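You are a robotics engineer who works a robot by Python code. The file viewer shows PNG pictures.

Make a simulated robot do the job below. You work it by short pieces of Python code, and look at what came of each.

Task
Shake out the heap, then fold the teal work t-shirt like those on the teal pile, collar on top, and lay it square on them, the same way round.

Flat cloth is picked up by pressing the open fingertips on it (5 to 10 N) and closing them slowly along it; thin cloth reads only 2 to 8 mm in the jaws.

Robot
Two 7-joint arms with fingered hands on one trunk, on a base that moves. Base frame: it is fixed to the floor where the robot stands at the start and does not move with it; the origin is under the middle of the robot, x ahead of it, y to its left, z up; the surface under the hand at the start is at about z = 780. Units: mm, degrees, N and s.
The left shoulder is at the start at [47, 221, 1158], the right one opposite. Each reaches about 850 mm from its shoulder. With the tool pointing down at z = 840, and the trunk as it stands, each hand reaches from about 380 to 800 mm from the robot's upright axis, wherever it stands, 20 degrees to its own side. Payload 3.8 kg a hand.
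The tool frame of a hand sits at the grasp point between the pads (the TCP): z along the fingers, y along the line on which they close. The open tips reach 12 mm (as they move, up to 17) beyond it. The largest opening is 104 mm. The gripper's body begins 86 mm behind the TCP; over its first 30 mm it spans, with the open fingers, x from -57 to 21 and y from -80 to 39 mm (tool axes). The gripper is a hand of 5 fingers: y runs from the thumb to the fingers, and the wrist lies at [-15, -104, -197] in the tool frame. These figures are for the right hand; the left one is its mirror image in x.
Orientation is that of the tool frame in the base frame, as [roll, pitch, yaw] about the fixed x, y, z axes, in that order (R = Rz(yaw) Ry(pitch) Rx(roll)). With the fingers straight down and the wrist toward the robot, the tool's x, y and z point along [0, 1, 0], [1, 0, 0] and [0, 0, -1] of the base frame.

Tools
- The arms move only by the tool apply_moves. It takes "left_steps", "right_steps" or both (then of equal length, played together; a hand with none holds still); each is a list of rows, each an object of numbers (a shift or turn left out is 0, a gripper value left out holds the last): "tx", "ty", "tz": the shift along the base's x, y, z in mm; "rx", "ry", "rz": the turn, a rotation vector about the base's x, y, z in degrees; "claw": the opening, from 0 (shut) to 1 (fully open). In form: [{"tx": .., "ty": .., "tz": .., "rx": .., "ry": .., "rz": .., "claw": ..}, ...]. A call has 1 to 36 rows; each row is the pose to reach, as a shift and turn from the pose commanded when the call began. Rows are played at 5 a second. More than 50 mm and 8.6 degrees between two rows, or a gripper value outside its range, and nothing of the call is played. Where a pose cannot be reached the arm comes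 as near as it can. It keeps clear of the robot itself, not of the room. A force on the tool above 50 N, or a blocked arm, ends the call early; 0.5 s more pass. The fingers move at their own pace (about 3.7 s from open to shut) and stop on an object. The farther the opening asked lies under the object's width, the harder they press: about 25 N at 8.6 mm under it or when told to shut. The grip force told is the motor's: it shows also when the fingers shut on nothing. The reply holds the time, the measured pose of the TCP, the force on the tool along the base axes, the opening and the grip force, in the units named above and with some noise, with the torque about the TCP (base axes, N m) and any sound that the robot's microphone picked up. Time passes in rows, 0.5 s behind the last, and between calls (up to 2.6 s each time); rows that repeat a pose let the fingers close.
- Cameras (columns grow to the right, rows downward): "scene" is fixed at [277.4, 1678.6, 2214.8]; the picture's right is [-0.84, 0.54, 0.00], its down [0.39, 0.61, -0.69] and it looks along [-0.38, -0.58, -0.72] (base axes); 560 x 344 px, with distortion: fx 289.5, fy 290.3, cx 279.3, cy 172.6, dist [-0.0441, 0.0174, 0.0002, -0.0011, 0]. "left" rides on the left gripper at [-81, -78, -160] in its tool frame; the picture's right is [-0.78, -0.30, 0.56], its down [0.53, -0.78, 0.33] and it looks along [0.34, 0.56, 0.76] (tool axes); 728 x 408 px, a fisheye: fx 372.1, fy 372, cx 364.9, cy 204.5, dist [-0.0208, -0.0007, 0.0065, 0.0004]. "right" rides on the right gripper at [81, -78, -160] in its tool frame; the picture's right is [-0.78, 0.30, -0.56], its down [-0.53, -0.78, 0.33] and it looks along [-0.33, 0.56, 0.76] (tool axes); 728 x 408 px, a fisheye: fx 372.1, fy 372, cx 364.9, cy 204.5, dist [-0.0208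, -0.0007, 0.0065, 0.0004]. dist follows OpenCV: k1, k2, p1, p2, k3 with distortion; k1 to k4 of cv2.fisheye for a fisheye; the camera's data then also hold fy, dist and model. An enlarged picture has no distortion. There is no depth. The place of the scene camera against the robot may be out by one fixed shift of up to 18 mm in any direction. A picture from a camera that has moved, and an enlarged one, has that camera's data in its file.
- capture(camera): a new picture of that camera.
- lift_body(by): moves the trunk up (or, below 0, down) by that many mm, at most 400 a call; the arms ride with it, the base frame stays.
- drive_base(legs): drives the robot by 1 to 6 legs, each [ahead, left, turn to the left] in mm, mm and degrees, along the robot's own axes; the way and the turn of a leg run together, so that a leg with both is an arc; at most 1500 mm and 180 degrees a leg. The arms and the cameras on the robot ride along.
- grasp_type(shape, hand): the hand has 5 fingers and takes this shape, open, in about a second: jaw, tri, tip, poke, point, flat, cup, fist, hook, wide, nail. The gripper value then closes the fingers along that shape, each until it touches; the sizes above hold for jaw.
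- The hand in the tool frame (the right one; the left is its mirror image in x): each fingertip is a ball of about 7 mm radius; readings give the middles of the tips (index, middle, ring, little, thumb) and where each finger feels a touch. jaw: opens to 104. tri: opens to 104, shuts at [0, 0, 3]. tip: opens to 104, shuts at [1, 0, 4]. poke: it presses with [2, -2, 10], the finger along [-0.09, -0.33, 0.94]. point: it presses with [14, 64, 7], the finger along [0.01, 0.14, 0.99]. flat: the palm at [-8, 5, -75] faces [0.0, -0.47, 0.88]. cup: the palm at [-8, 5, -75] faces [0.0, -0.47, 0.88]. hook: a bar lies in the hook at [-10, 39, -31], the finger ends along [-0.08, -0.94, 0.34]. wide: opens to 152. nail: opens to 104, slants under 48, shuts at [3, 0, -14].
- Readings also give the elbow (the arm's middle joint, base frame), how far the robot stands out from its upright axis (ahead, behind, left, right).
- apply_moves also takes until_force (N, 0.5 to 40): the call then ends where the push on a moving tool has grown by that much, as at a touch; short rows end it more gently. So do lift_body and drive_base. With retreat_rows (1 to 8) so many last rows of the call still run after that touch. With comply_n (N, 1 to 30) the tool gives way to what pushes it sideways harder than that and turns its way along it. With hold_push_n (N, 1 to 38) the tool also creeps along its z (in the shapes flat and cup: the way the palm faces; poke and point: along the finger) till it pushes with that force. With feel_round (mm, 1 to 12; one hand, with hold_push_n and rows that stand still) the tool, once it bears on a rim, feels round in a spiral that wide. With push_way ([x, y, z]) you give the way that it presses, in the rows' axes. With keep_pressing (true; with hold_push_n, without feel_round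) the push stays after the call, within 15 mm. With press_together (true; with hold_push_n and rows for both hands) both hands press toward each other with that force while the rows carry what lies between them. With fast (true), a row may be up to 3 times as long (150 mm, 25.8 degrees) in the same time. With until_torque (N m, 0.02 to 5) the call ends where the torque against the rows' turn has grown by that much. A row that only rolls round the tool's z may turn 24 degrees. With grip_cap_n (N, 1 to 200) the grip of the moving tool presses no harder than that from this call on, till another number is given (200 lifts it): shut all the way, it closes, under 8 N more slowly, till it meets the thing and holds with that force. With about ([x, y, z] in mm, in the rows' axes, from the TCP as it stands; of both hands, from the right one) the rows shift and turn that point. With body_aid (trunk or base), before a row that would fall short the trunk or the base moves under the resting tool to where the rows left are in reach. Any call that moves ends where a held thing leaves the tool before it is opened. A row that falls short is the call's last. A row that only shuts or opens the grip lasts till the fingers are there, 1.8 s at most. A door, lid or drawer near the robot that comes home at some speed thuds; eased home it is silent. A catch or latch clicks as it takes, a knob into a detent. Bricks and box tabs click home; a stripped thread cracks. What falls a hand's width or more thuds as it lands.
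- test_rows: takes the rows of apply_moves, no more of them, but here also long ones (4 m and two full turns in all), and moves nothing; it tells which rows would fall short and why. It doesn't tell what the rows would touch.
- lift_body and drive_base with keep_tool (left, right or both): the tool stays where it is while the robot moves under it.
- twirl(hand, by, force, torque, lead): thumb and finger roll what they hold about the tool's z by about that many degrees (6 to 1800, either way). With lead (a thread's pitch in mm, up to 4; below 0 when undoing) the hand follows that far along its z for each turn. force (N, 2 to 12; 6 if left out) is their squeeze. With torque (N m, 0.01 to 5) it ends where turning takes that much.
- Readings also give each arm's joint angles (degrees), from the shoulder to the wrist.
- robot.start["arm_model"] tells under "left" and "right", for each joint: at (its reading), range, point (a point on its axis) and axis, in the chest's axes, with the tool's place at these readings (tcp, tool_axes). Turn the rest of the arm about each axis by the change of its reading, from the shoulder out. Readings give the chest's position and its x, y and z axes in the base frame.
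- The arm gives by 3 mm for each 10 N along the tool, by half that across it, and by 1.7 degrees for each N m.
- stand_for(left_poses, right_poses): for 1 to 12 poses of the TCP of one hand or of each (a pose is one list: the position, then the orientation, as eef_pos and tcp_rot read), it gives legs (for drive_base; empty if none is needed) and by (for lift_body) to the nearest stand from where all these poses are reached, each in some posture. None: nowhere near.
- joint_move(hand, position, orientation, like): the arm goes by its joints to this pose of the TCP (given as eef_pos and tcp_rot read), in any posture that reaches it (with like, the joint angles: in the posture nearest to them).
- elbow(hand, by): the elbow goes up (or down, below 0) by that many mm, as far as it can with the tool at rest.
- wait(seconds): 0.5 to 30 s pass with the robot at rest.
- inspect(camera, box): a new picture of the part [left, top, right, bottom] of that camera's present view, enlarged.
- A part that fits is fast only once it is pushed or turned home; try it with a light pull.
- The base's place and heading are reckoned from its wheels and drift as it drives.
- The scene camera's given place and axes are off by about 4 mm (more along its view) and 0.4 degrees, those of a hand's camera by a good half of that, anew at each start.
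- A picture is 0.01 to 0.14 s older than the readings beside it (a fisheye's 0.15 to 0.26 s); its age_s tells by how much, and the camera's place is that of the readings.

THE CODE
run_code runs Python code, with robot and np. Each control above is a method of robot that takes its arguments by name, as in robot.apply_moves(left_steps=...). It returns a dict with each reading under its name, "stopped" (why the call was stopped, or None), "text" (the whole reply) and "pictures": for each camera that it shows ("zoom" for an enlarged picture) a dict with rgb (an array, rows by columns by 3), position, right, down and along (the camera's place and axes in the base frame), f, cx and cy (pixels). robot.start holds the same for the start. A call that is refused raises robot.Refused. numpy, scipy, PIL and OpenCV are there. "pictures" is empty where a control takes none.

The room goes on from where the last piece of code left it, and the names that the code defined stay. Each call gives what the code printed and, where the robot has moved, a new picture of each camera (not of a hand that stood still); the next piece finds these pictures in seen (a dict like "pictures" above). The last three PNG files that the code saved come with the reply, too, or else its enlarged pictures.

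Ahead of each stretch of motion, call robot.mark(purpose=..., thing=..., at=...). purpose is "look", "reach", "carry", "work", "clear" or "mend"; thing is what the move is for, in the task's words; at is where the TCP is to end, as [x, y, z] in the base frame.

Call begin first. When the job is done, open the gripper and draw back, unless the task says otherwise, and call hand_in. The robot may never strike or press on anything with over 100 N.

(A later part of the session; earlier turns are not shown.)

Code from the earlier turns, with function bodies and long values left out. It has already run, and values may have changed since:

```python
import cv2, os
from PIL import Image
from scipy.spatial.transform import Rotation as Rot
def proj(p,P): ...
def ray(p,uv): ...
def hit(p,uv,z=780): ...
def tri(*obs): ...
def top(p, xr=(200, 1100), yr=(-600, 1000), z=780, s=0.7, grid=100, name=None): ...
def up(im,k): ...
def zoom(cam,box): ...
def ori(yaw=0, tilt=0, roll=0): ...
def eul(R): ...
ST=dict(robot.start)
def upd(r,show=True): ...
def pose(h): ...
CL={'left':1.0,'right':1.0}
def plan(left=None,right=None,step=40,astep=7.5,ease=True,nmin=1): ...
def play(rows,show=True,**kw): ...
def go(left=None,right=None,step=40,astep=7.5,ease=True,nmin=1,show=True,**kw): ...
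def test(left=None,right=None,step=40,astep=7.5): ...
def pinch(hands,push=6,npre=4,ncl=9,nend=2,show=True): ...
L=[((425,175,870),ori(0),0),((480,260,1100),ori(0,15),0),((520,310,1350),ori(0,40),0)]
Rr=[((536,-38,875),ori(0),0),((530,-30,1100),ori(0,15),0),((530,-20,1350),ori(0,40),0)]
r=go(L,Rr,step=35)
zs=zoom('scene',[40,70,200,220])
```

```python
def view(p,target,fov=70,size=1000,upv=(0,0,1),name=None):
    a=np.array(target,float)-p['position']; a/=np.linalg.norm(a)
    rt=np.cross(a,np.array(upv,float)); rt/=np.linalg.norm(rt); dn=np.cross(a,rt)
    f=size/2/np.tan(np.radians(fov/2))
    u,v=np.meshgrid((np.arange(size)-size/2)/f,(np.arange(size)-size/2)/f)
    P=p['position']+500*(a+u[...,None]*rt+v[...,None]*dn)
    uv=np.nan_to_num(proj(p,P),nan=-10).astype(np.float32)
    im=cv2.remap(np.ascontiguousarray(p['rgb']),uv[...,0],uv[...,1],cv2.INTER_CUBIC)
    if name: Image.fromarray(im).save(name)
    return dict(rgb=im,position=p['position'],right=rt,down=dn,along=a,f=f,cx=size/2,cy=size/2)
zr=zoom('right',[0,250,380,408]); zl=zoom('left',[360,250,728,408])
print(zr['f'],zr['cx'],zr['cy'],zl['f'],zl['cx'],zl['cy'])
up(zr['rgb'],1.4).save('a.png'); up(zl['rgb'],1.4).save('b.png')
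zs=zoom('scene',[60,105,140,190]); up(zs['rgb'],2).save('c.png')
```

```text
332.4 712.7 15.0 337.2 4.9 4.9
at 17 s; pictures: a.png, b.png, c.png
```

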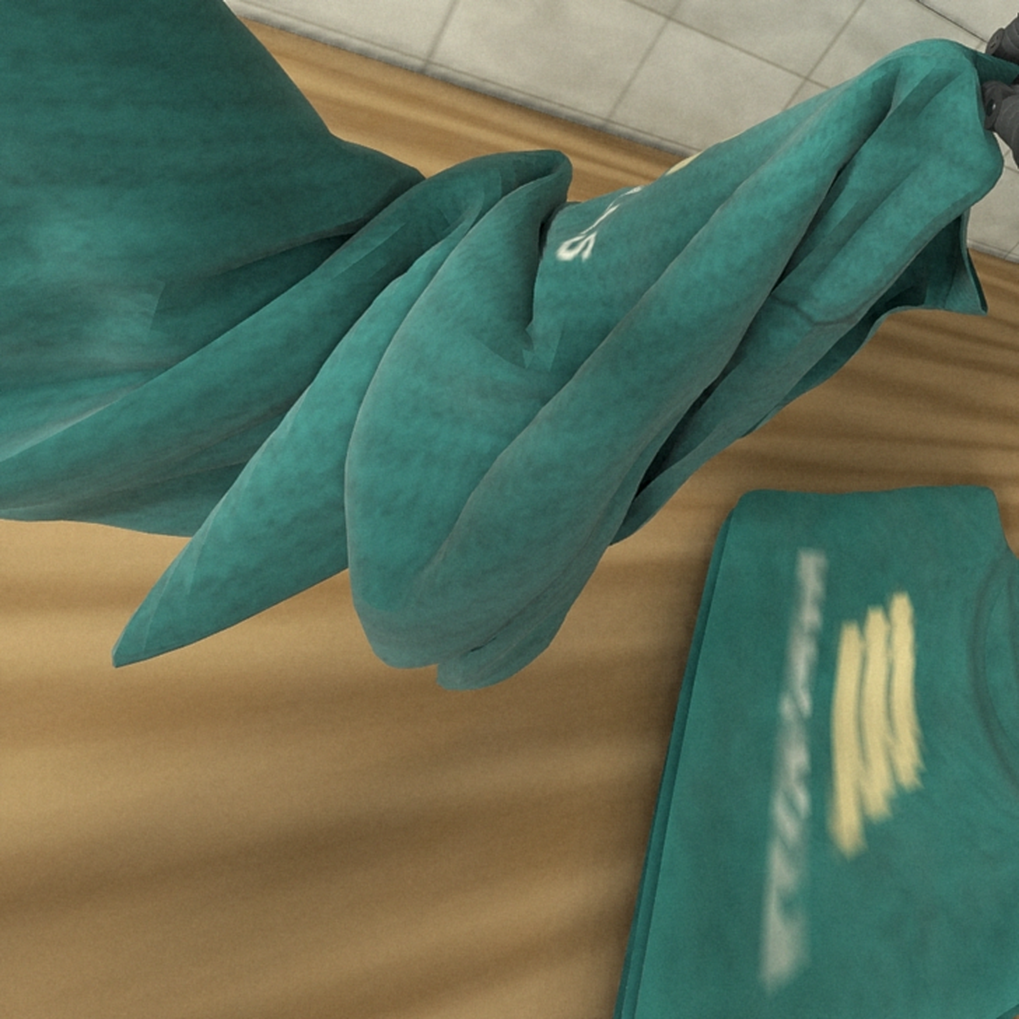

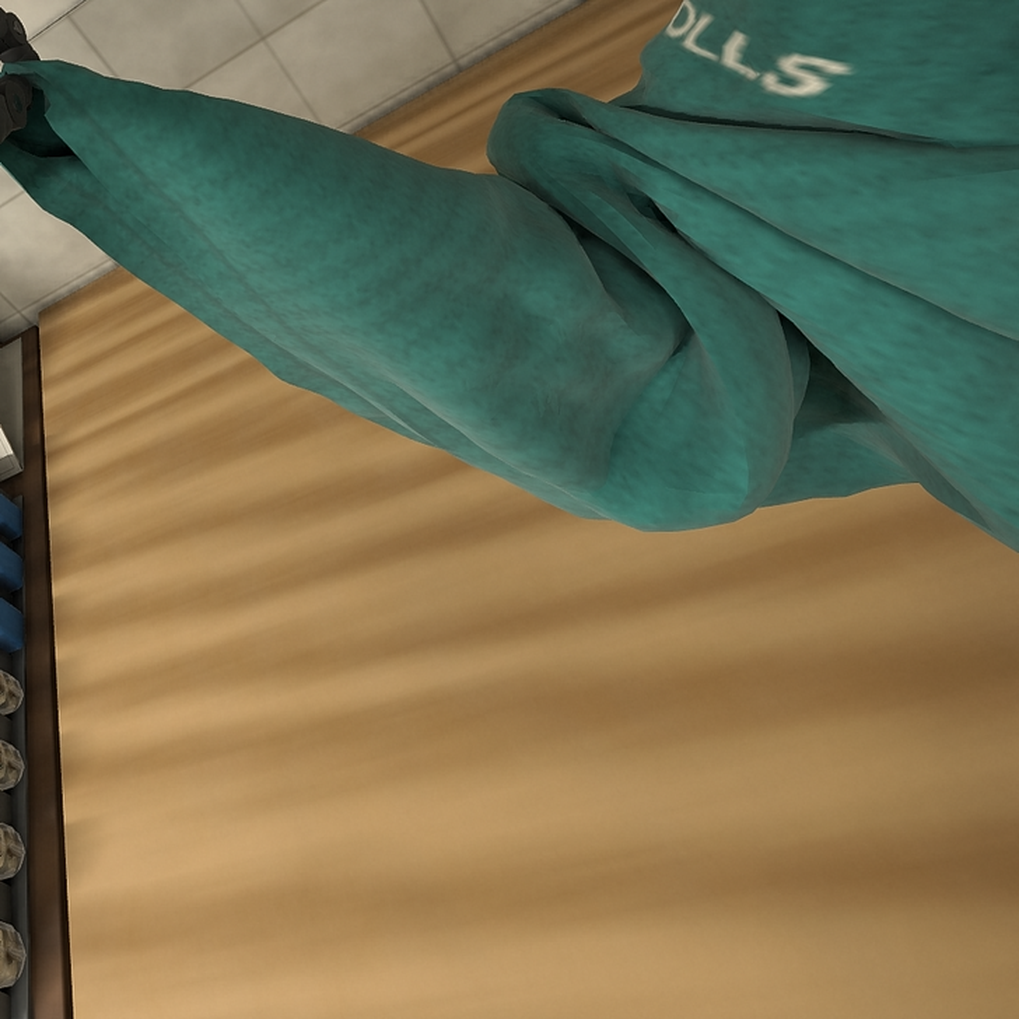

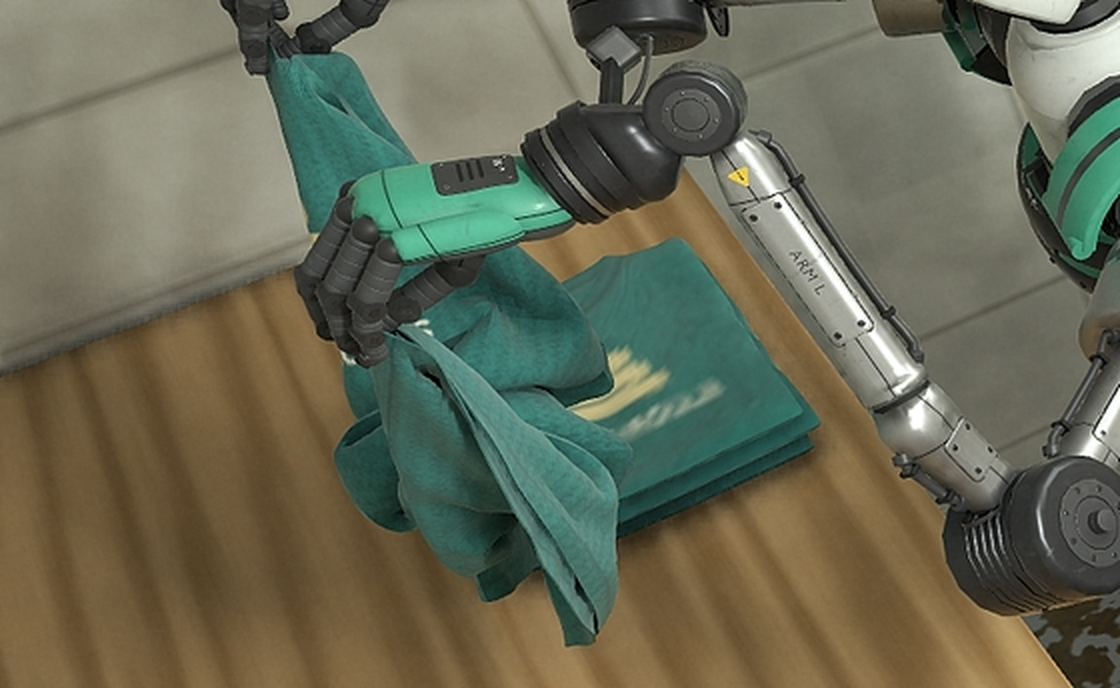

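```python
TA=7.5; E0=np.array([286.,0,0]); EV=np.array([np.cos(np.radians(TA)),np.sin(np.radians(TA)),0]); EU=np.array([-EV[1],EV[0],0]); ZT=782.
def T(v,u,z): return E0+v*EV+u*EU+np.array([0,0,z])
def iT(P): d=np.asarray(P,float)-E0; return np.array([d@EV,d@EU,d[2]])
def O(yaw=0,tilt=0,roll=0): return ori(yaw+TA,tilt,roll)
def where():
    b=ST['robot x, y, heading']; print('base v,u,hd',iT([b[0],b[1],0])[:2],b[2]-TA,'chest z',ST['chest position'][2],'| L',iT(ST['left_eef_pos']),'R',iT(ST['right_eef_pos']))
def leg_to(v,u,hd=0):
    b=ST['robot x, y, heading']; d=T(v,u,0)[:2]-np.array(b[:2]); dh=hd+TA-b[2]
    a=np.radians(b[2]+dh/2); k=1 if abs(dh)<.01 else np.radians(dh/2)/np.sin(np.radians(dh/2))
    return [float(k*(d[0]*np.cos(a)+d[1]*np.sin(a))),float(k*(-d[0]*np.sin(a)+d[1]*np.cos(a))),float(dh)]
robot.mark(purpose='carry',thing='teal work t-shirt to the free part of the table',at=list(T(250,100,1350)))
lg=leg_to(-284,220); print(lg)
upd(robot.drive_base(legs=[lg])); where()
robot.mark(purpose='work',thing='spread the teal work t-shirt',at=list(T(250,-60,1420)))
r=go([(T(250,550,1420),O(0,45),0)],[(T(250,-50,1420),O(0,45),0)],step=30); where()
zs=zoom('scene',[20,70,180,240]); up(zs['rgb'],2).save('a.png')
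zr=zoom('right',[0,250,380,408]); zl=zoom('left',[360,250,728,408])
up(zr['rgb'],1.2).save('b.png'); up(zl['rgb'],1.2).save('c.png')
```

```text
[-11.730474507656844, 179.7109015862368, 7.6]
t 18.9 stopped: None
  left [444.5, 562.7, 1346.4] [140.4, 0.0, 97.9] F [0.2, -0.4, -0.4] w 5.1 g 25.0
  right [501.7, 237.2, 1345.6] [140.4, 0.1, 98.0] F [0.0, 0.2, -0.9] w 2.3 g 25.2
base v,u,hd [-282.2  219.9] 0.6999999999999993 chest z 1162.4 | L [ 230.6  537.2 1346.4] R [ 244.8  207.  1345.6]
t 22.3 stopped: None
  left [462.1, 576.4, 1420.7] [135.1, -0.1, 97.5] F [0.1, -0.6, -0.5] w 5.1 g 25.3
  right [540.4, -18.1, 1419.6] [135.0, 0.1, 97.2] F [0.0, 0.5, -1.0] w 2.0 g 25.6
  | left joints allow a turn about the tool's z of: [110.0, -140.0] | right joints allow a turn about the tool's z of: [140.0, -120.0]
base v,u,hd [-282.2  219.8] 0.6999999999999993 chest z 1162.2 | L [ 249.8  548.5 1420.7] R [ 249.9  -51.2 1419.6]
at 23 s; pictures: scene, right, left, a.png, b.png, c.png
```

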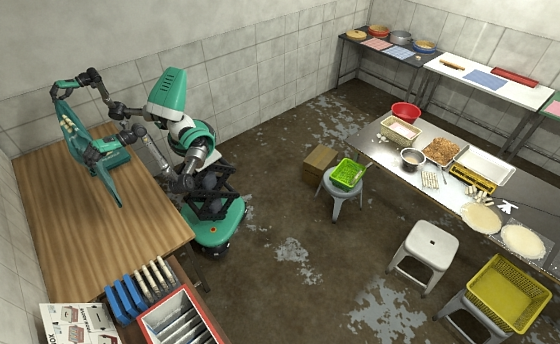

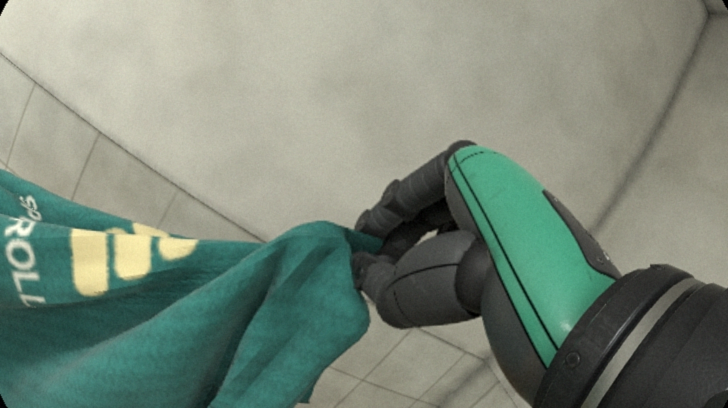

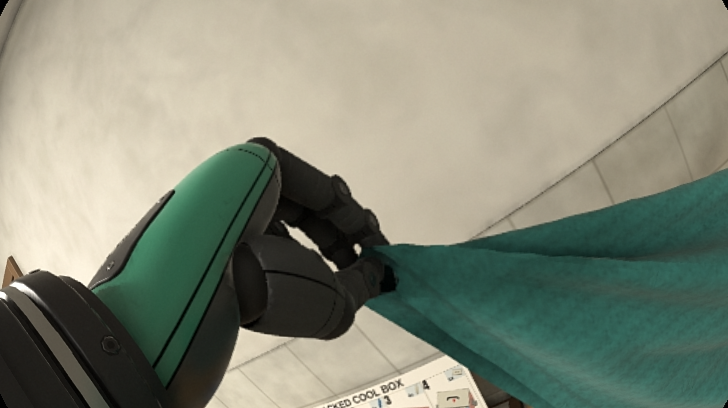

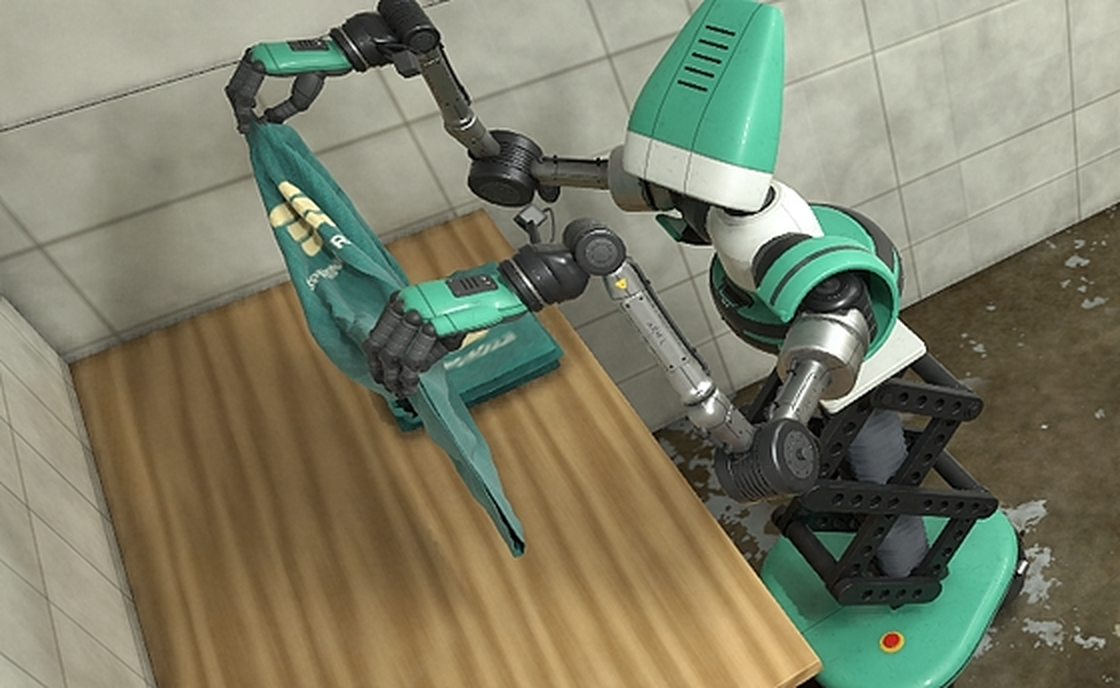

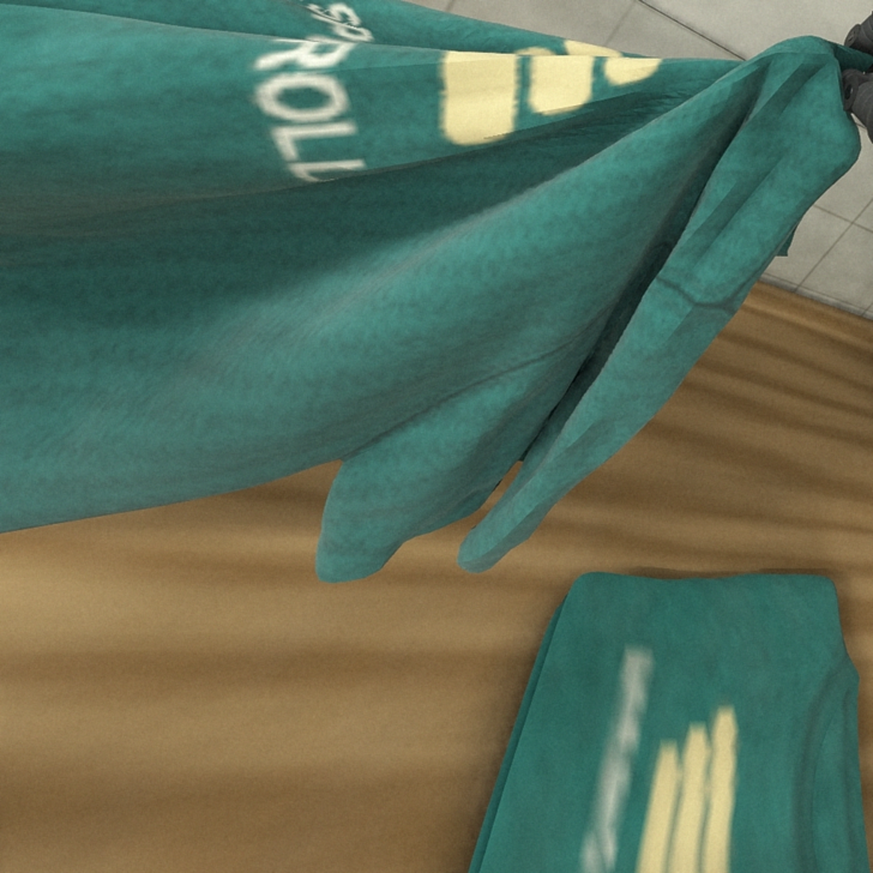

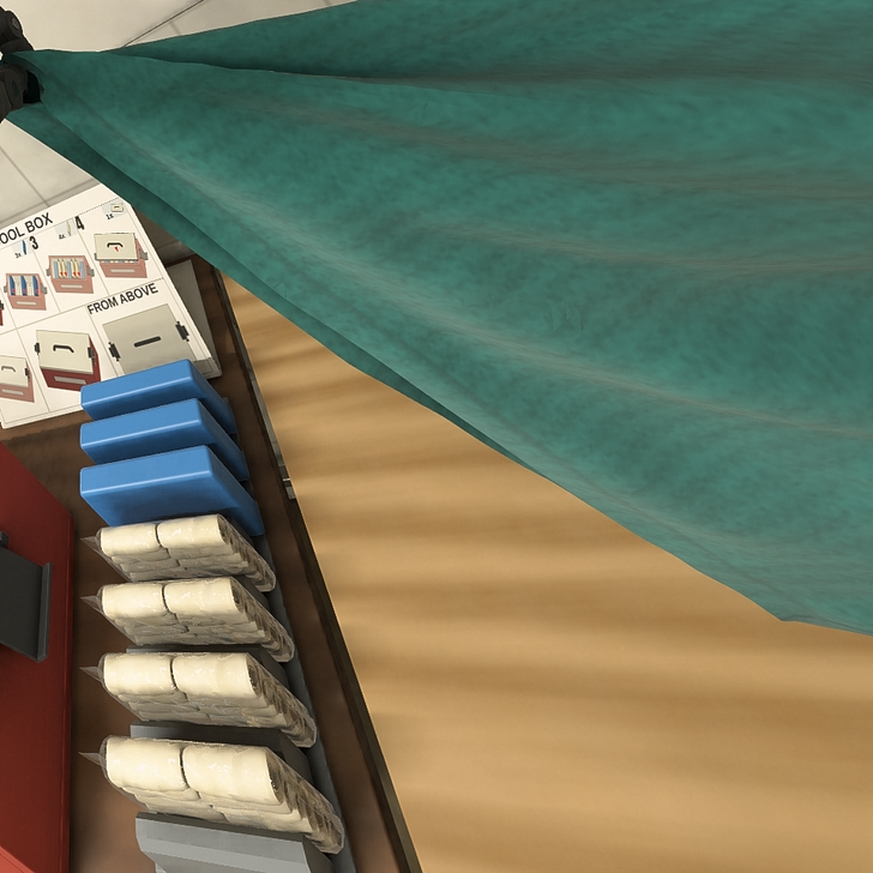

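```python
X,e=tri((zl,(780/1.2,618/1.2)),(zs,(518/2,555/2))); print('free corner',iT(X),e, np.linalg.norm(X-pose('left')[0]))
zt=zoom('scene',[160,140,260,250]); up(zt['rgb'],2).save('a.png')
zu=zoom('scene',[50,90,130,215]); up(zu['rgb'],2).save('b.png')
```

```text
free corner [253.7 397.2 965.4] [6.3902253850347375, 6.3902253850348725] 479.76424304278044
at 24 s; pictures: a.png, b.png
```

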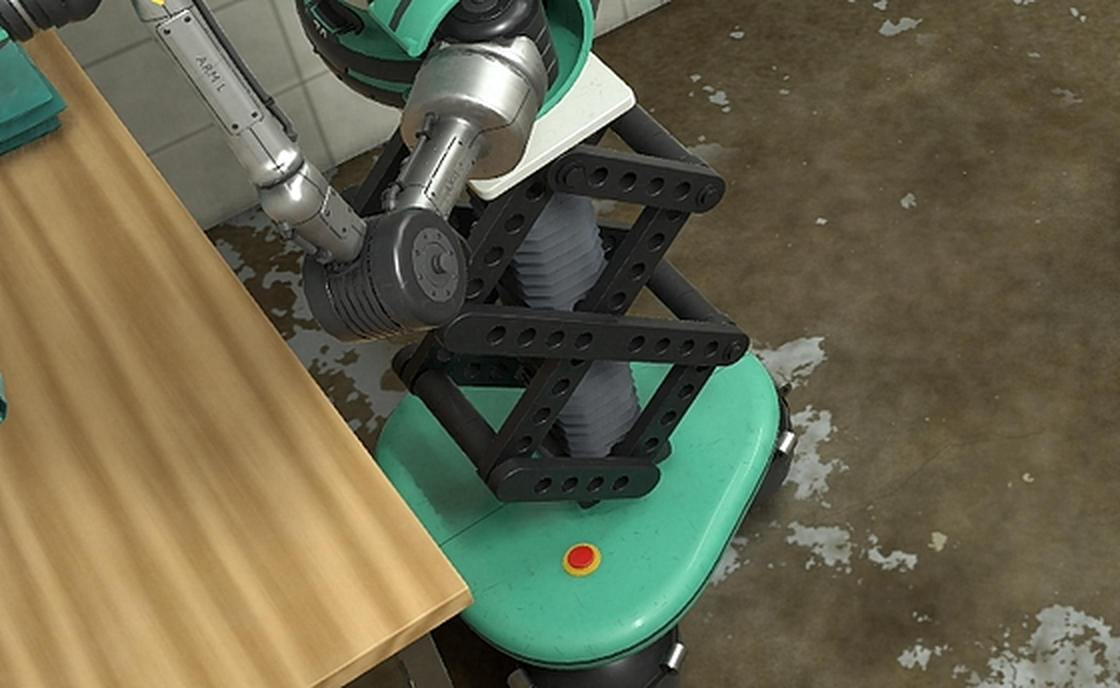

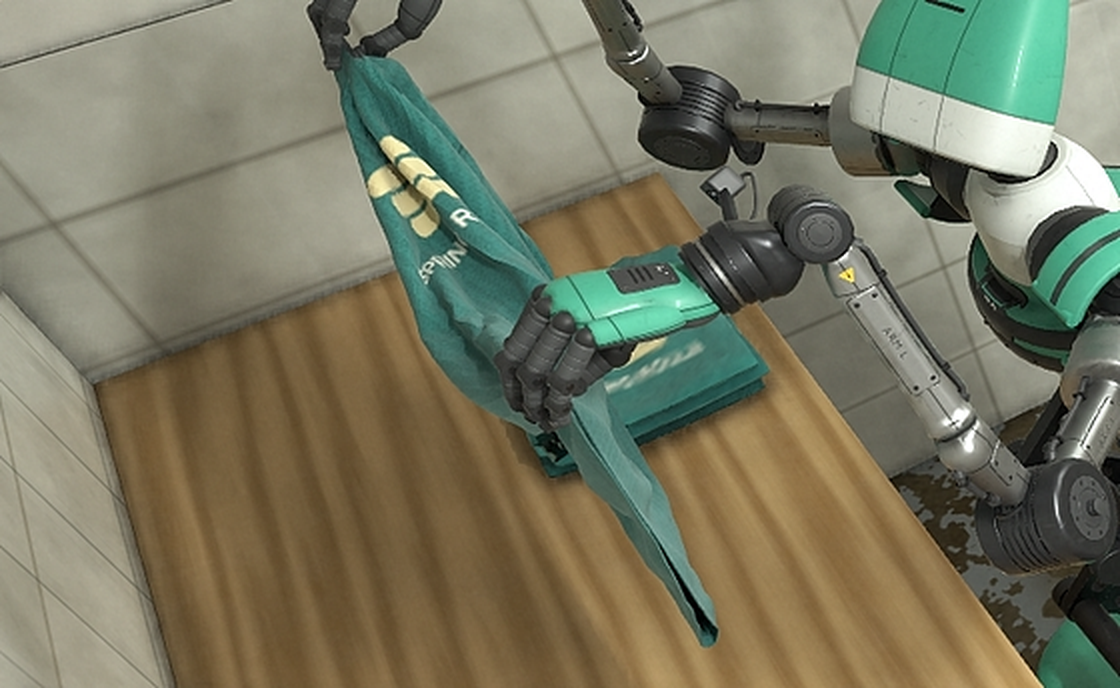

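```python
b=ST['robot x, y, heading']; B=np.array([b[0],b[1],0]); Rb=Rot.from_euler('z',b[2],degrees=True).as_matrix()
def rob(uv,axis,val):
    o=Rb.T@(zt['position']-B); w=Rb.T@ray(zt,(uv[0]/2,uv[1]/2)); return o+w*(val-o[axis])/w[axis]
for n,uv in [('top c',(572,173)),('bot c',(645,478)),('mid c',(598,340))]: print(n,rob(uv,0,0))
for yy in(100,130):
  for n,uv in [('top c',(572,173)),('rear top',(707,190)),('mid rear',(733,345)),('mid front',(452,335)),('bot front',(510,480)),('plate rear',(635,95)),('plate front',(485,195))]: print(yy,n,rob(uv,1,yy))
AM=robot.start['arm_model']
def fk(h,q):
    m=AM[h]; R=np.eye(3); t=np.zeros(3); pts=[]; axs=[]
    for i in range(7):
        p=R@np.array(m['point'][i])+t; a=R@np.array(m['axis'][i]); a/=np.linalg.norm(a); pts.append(p); axs.append(a)
        th=np.radians(q[i]-m['at'][i]); K=np.array([[0,-a[2],a[1]],[a[2],0,-a[0]],[-a[1],a[0],0]])
        Ri=np.eye(3)+np.sin(th)*K+(1-np.cos(th))*K@K
        R=Ri@R; t=Ri@(t-p)+p
    return R@np.array(m['tcp'])+t, R@np.array(m['tool_axes']).T, np.array(pts), np.array(axs)
Cp=np.array(ST['chest position']); Ca=np.array(ST['chest axes']).T
for h in('left','right'):
    p,R,pts,_=fk(h,ST[h+'_joint angles']); print(Cp+Ca@p,ST[h+'_eef_pos'],Cp+Ca@pts[3],ST[h+'_elbow'],ST[h+'_joint angles'])
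```

```text
top c [  0.  217.8 950.9]
bot c [  0.  217.5 432.4]
mid c [  0.  179.1 656.5]
100 top c [-49.2 100.  829.1]
100 rear top [-208.   100.   695.7]
100 mid rear [-208.8  100.   407.7]
100 mid front [129.5 100.  695.8]
100 bot front [119.4 100.  413.9]
100 plate rear [-140.4  100.   888.9]
100 plate front [ 50.2 100.  862.1]
130 top c [-36.7 130.  860.1]
130 rear top [-191.9  130.   729.7]
130 mid rear [-192.6  130.   448.2]
130 mid front [138.  130.  729.8]
130 bot front [128.2 130.  454.2]
130 plate rear [-125.8  130.   918.6]
130 plate front [ 60.5 130.  892.4]
[ 461.5  576.6 1421.4] [462.1, 576.4, 1420.7] [ 169.4  636.7 1176.1] [169.3, 637.1, 1176.0] [94.9, 45.8, -17.1, 99.1, 46.0, -89.4, 18.2]
[ 539.8  -18.9 1420.2] [540.4, -18.1, 1419.6] [ 305.2 -181.7 1180.8] [304.9, -181.0, 1181.0] [96.4, 41.0, -20.1, 103.7, 39.9, -94.5, 24.1]
at 24 s; pictures: none, as the robot has not moved
```

```python
L=[(T(190,530,1300),O(0,38),0),(T(190,515,1215),O(0,32),0),(T(290,505,1140),O(0,32),0),(T(440,490,1050),O(0,35),0)]
Rr=[(T(190,-50,1300),O(0,38),0),(T(190,-50,1180),O(0,28),0),(T(280,-40,1020),O(0,18),0),(T(400,-10,850),O(0,10),0)]
test(L,Rr,step=30)
robot.mark(purpose='work',thing='lay the teal work t-shirt out to free its other hem corner',at=list(T(400,-10,850)))
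r=go(L,Rr,step=30); where()
zs=zoom('scene',[50,120,190,240]); up(zs['rgb'],2).save('a.png')
zl=zoom('left',[360,250,728,408]); up(zl['rgb'],1.2).save('b.png')
```

```text
24 rows: every row is in reach
left fingertips at the last pose, as now bent (base frame): [[673.0, 538.0, 1055.0], [667.0, 555.0, 1053.0], [660.0, 570.0, 1054.0], [652.0, 586.0, 1064.0], [660.0, 543.0, 1053.0]]
right fingertips at the last pose, as now bent (base frame): [[699.0, 49.0, 848.0], [687.0, 32.0, 851.0], [691.0, 16.0, 851.0], [693.0, 0.0, 863.0], [686.0, 43.0, 852.0]]
t 29.1 stopped: None
  left [658.0, 542.5, 1050.1] [145.2, 0.0, 97.6] F [0.1, -0.6, -0.2] w 4.7 g 24.3
  right [683.6, 42.7, 851.0] [169.9, -0.3, 97.6] F [-0.2, 0.2, 0.2] w 2.0 g 25.1
  | left joints allow a turn about the tool's z of: [100.0, -130.0] | right joints allow a turn about the tool's z of: [100.0, -80.0]
base v,u,hd [-282.2  219.8] 0.6999999999999993 chest z 1162.6 | L [ 439.6  489.3 1050.1] R [399.8  -9.6 851. ]
at 30 s; pictures: scene, right, left, a.png, b.png
```

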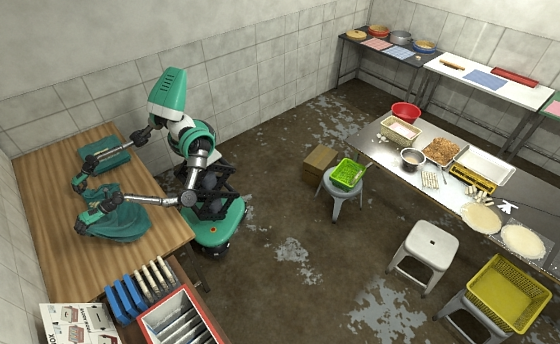

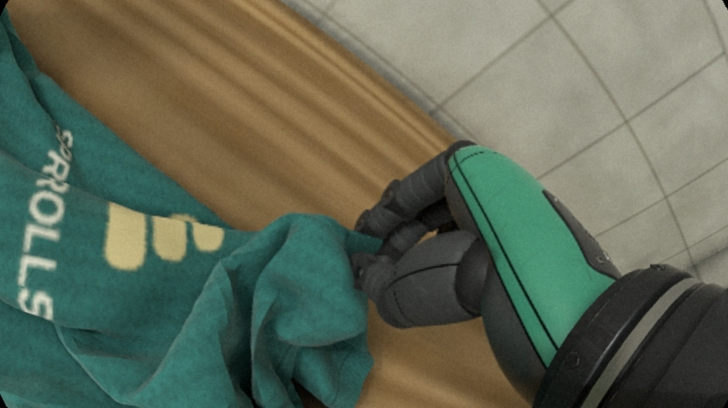

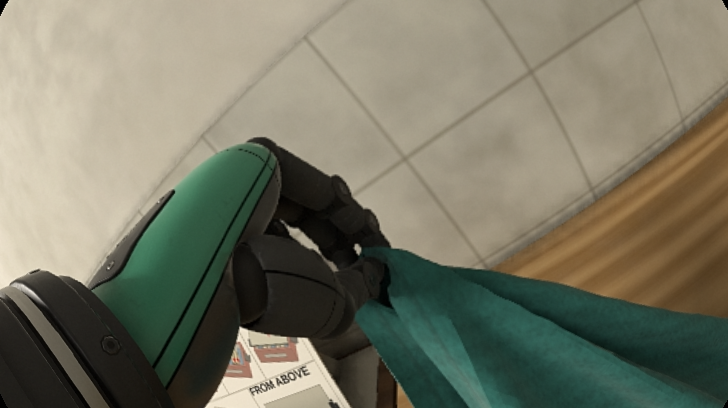

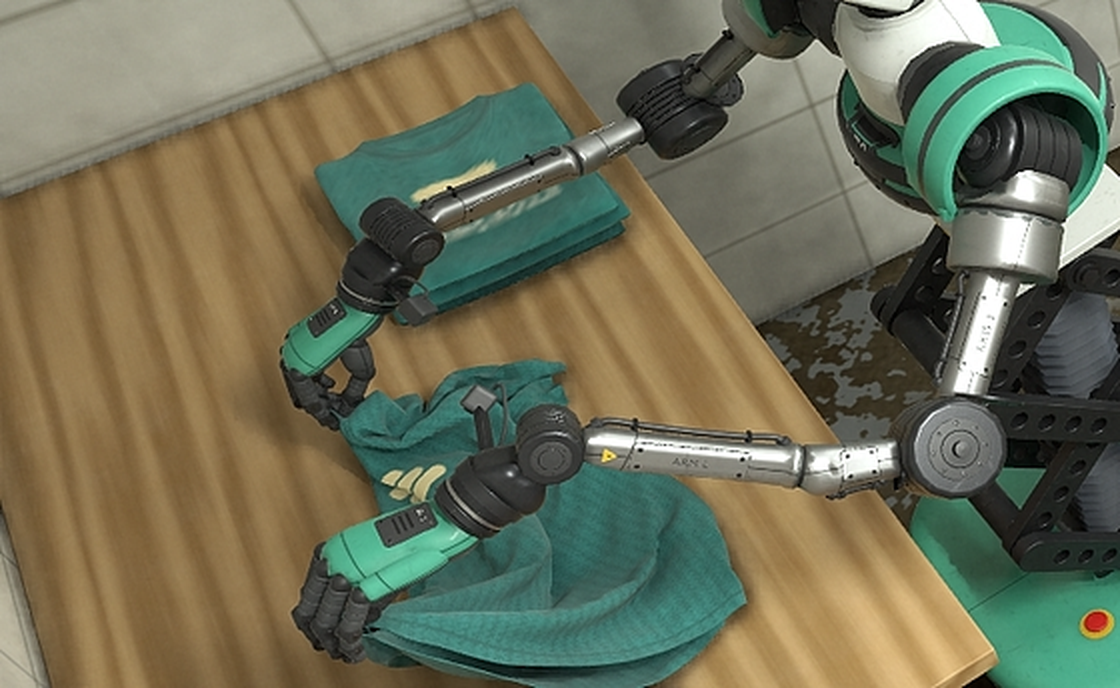

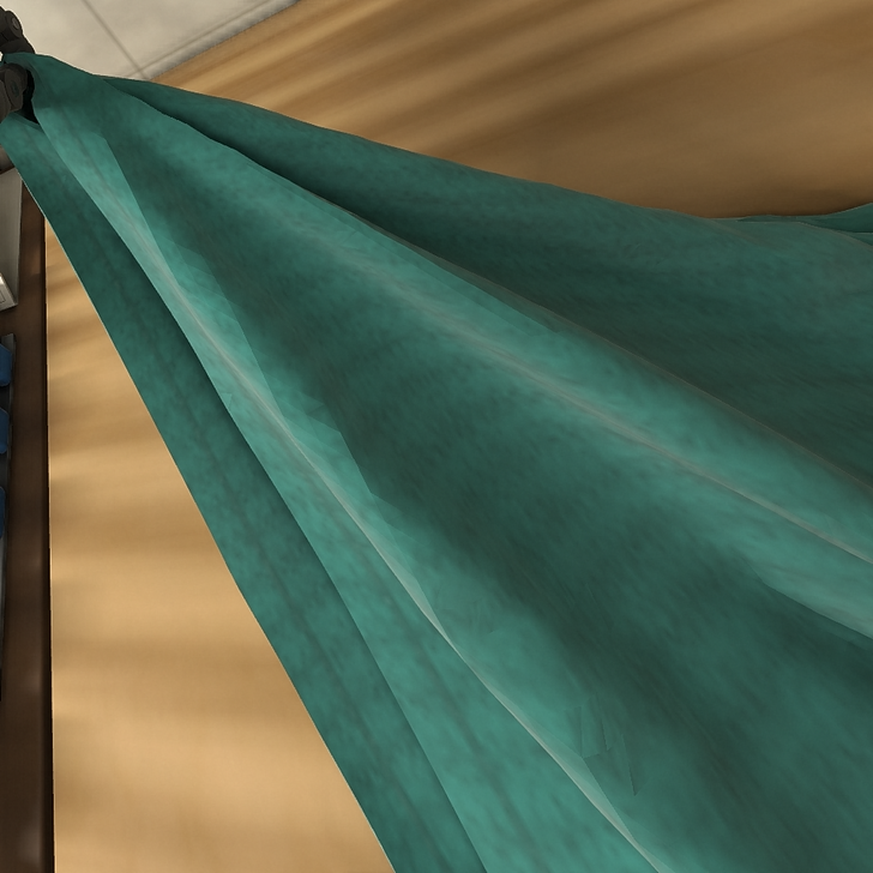

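```python
def topT(p,vr=(-100,800),ur=(-250,750),z=None,s=1.1,grid=50,name=None,pts=()):
    z=ZT+4 if z is None else z
    W=int((ur[1]-ur[0])*s); H=int((vr[1]-vr[0])*s)
    us=ur[1]-(np.arange(W)+.5)/s; vs=vr[1]-(np.arange(H)+.5)/s
    V,U=np.meshgrid(vs,us,indexing='ij')
    P=E0+V[...,None]*EV+U[...,None]*EU+np.array([0,0,z])
    ps=p if isinstance(p,list) else [p]; im=np.zeros((H,W,3),np.uint8)
    for q in ps:
        uv=np.nan_to_num(proj(q,P),nan=-10).astype(np.float32)
        a=cv2.remap(np.ascontiguousarray(q['rgb']),uv[...,0],uv[...,1],cv2.INTER_CUBIC)
        m=(uv[...,0]>2)&(uv[...,1]>2)&(uv[...,0]<q['rgb'].shape[1]-3)&(uv[...,1]<q['rgb'].shape[0]-3); im[m]=a[m]
    if grid:
        o=im.copy(); gv=range(int(np.ceil(vr[0]/grid)*grid),int(vr[1])+1,grid); gu=range(int(np.ceil(ur[0]/grid)*grid),int(ur[1])+1,grid)
        for x in gv: r=int((vr[1]-x)*s); cv2.line(o,(0,r),(W,r),(255,255,255),1)
        for y in gu: c=int((ur[1]-y)*s); cv2.line(o,(c,0),(c,H),(255,255,255),1)
        im=cv2.addWeighted(im,.82,o,.18,0)
        for x in gv: r=int((vr[1]-x)*s); cv2.putText(im,str(x),(2,r-2),0,.4,(255,255,0),1)
        for y in gu: c=int((ur[1]-y)*s); cv2.putText(im,str(y),(c+2,12),0,.4,(255,255,0),1)
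    for v,u in pts: cv2.circle(im,(int((ur[1]-u)*s),int((vr[1]-v)*s)),4,(255,0,0),-1)
    if name: Image.fromarray(im).save(name)
    return im
zu=zoom('scene',[105,205,165,250]); up(zu['rgb'],2).save('a.png')
zl=zoom('left',[560,380,728,408]); up(zl['rgb'],1.2).save('b.png')
topT(zu,vr=(0,500),ur=(200,650),s=2,name='c.png');
```

```text
at 30 s; pictures: a.png, b.png, c.png
```

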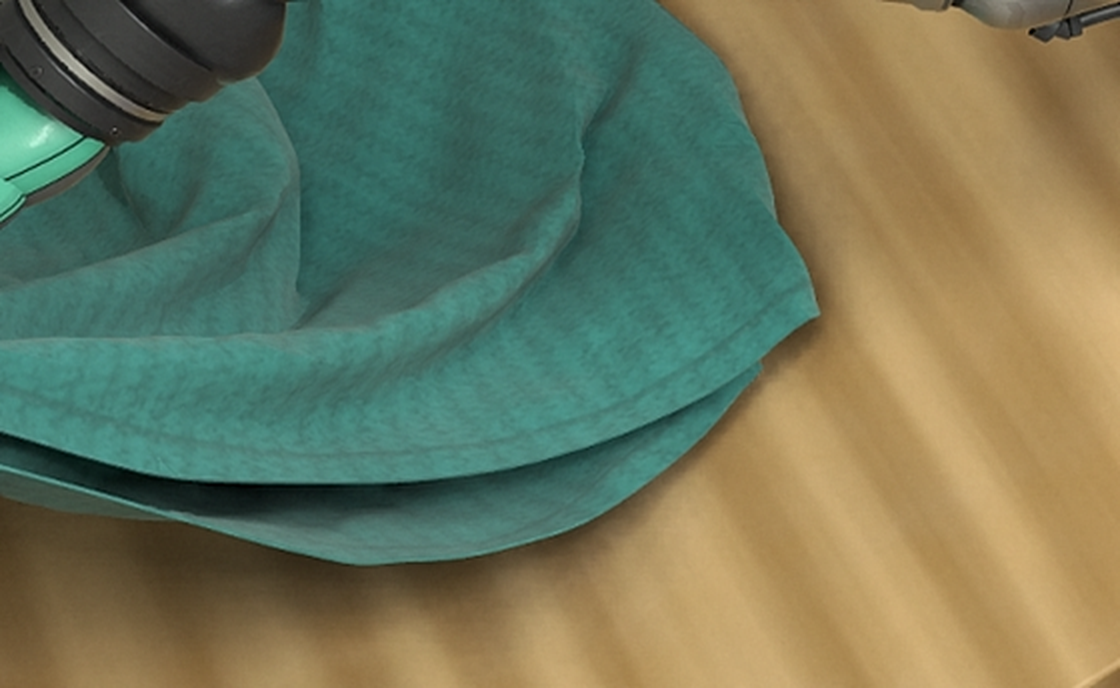

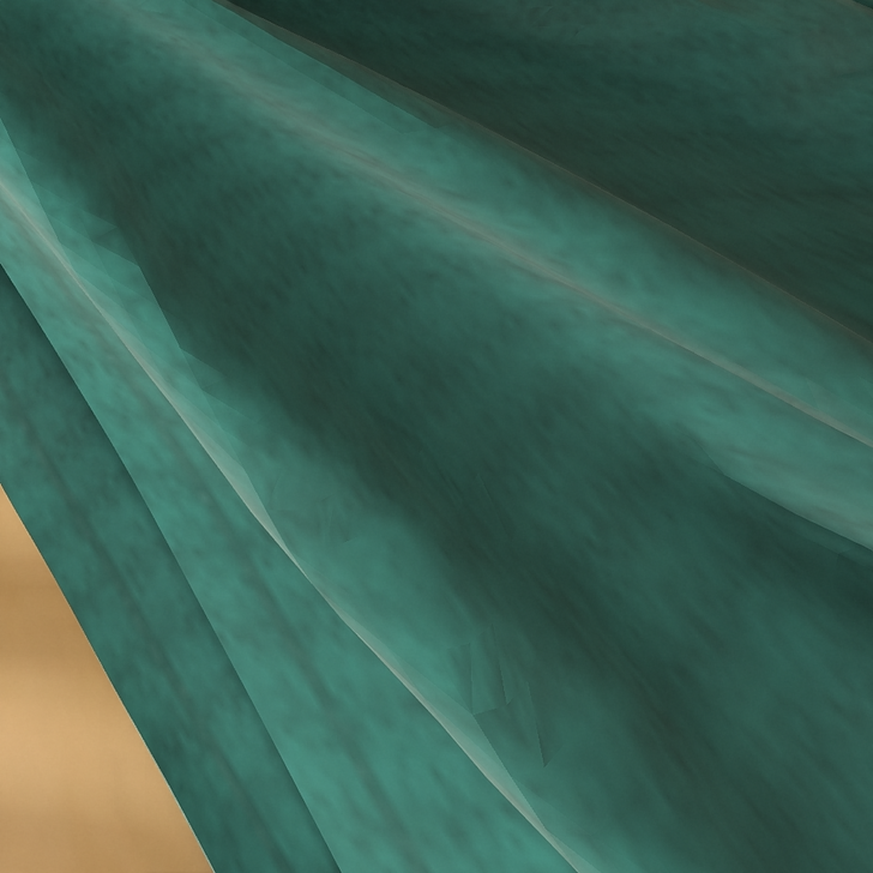

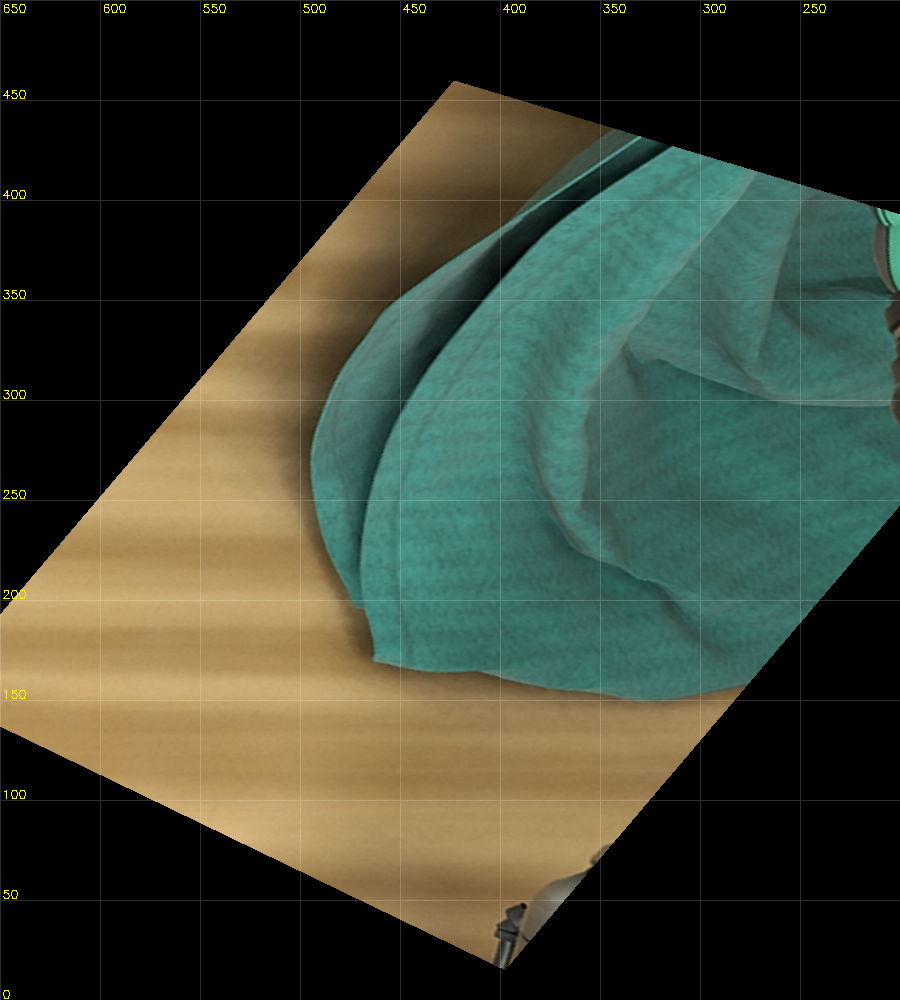

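```python
Rr=[(T(395,-15,850),O(0,10),.35),(T(350,40,930),O(5,5),.5),(T(220,300,930),O(18,0),.5),(T(185,455,865),O(20,0),.5)]
r=test(None,Rr); print(ST['left_elbow'],iT(ST['left_elbow']))
```

```text
17 rows: every row is in reach
right fingertips at the last pose, as now bent (base frame): [[421.0, 486.0, 860.0], [416.0, 467.0, 865.0], [426.0, 452.0, 865.0], [435.0, 439.0, 877.0], [412.0, 477.0, 866.0]]
[168.8, 581.0, 1005.0] [ -40.4  591.3 1005. ]
at 30 s; pictures: scene
```

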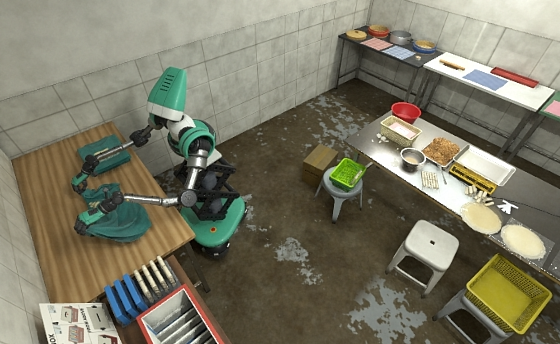

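```python
robot.mark(purpose='clear',thing='collar of the teal work t-shirt',at=list(T(400,-10,850)))
r=play({'right_steps':[dict(claw=.2),dict(claw=.4)]},show=False)
pl=pose('left')[0]
L=[(pl,O(-6,35),0),(pl,O(-20,35),0),(pl,O(-28,35),0)]
Rr=[(T(350,10,930),O(5,5),.5),(T(215,300,930),O(18,0),.5),(T(185,455,860),O(20,0),.5)]
robot.mark(purpose='reach',thing='hem corner of the teal work t-shirt',at=list(T(188,458,795)))
r=go(L,Rr); where(); print(iT(ST['left_elbow']),iT(ST['right_elbow']))
zr=zoom('right',[170,120,480,400]); up(zr['rgb'],1.3).save('a.png')
topT(zr,vr=(100,320),ur=(360,560),s=4,grid=20,name='b.png');
zu=zoom('scene',[105,205,165,250]); up(zu['rgb'],2).save('c.png')
```

```text
t 35.3 stopped: None
  left [658.0, 542.6, 1050.1] [144.8, -0.2, 69.5] F [0.0, -0.4, -0.4] w 4.7 g 25.0
  right [410.2, 475.0, 859.8] [179.9, 0.0, 117.3] F [0.1, 0.2, 0.0] w 51.5 g 0.0
  | left joints allow a turn about the tool's z of: [50.0, -130.0] | right joints allow a turn about the tool's z of: [30.0, -90.0]
base v,u,hd [-282.1  219.8] 0.6999999999999993 chest z 1162.0 | L [ 439.6  489.4 1050.1] R [185.1 454.7 859.8]
[ -37.3  613.1 1035. ] [  18.1   84.2 1035.1]
at 36 s; pictures: scene, right, left, a.png, b.png, c.png
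```

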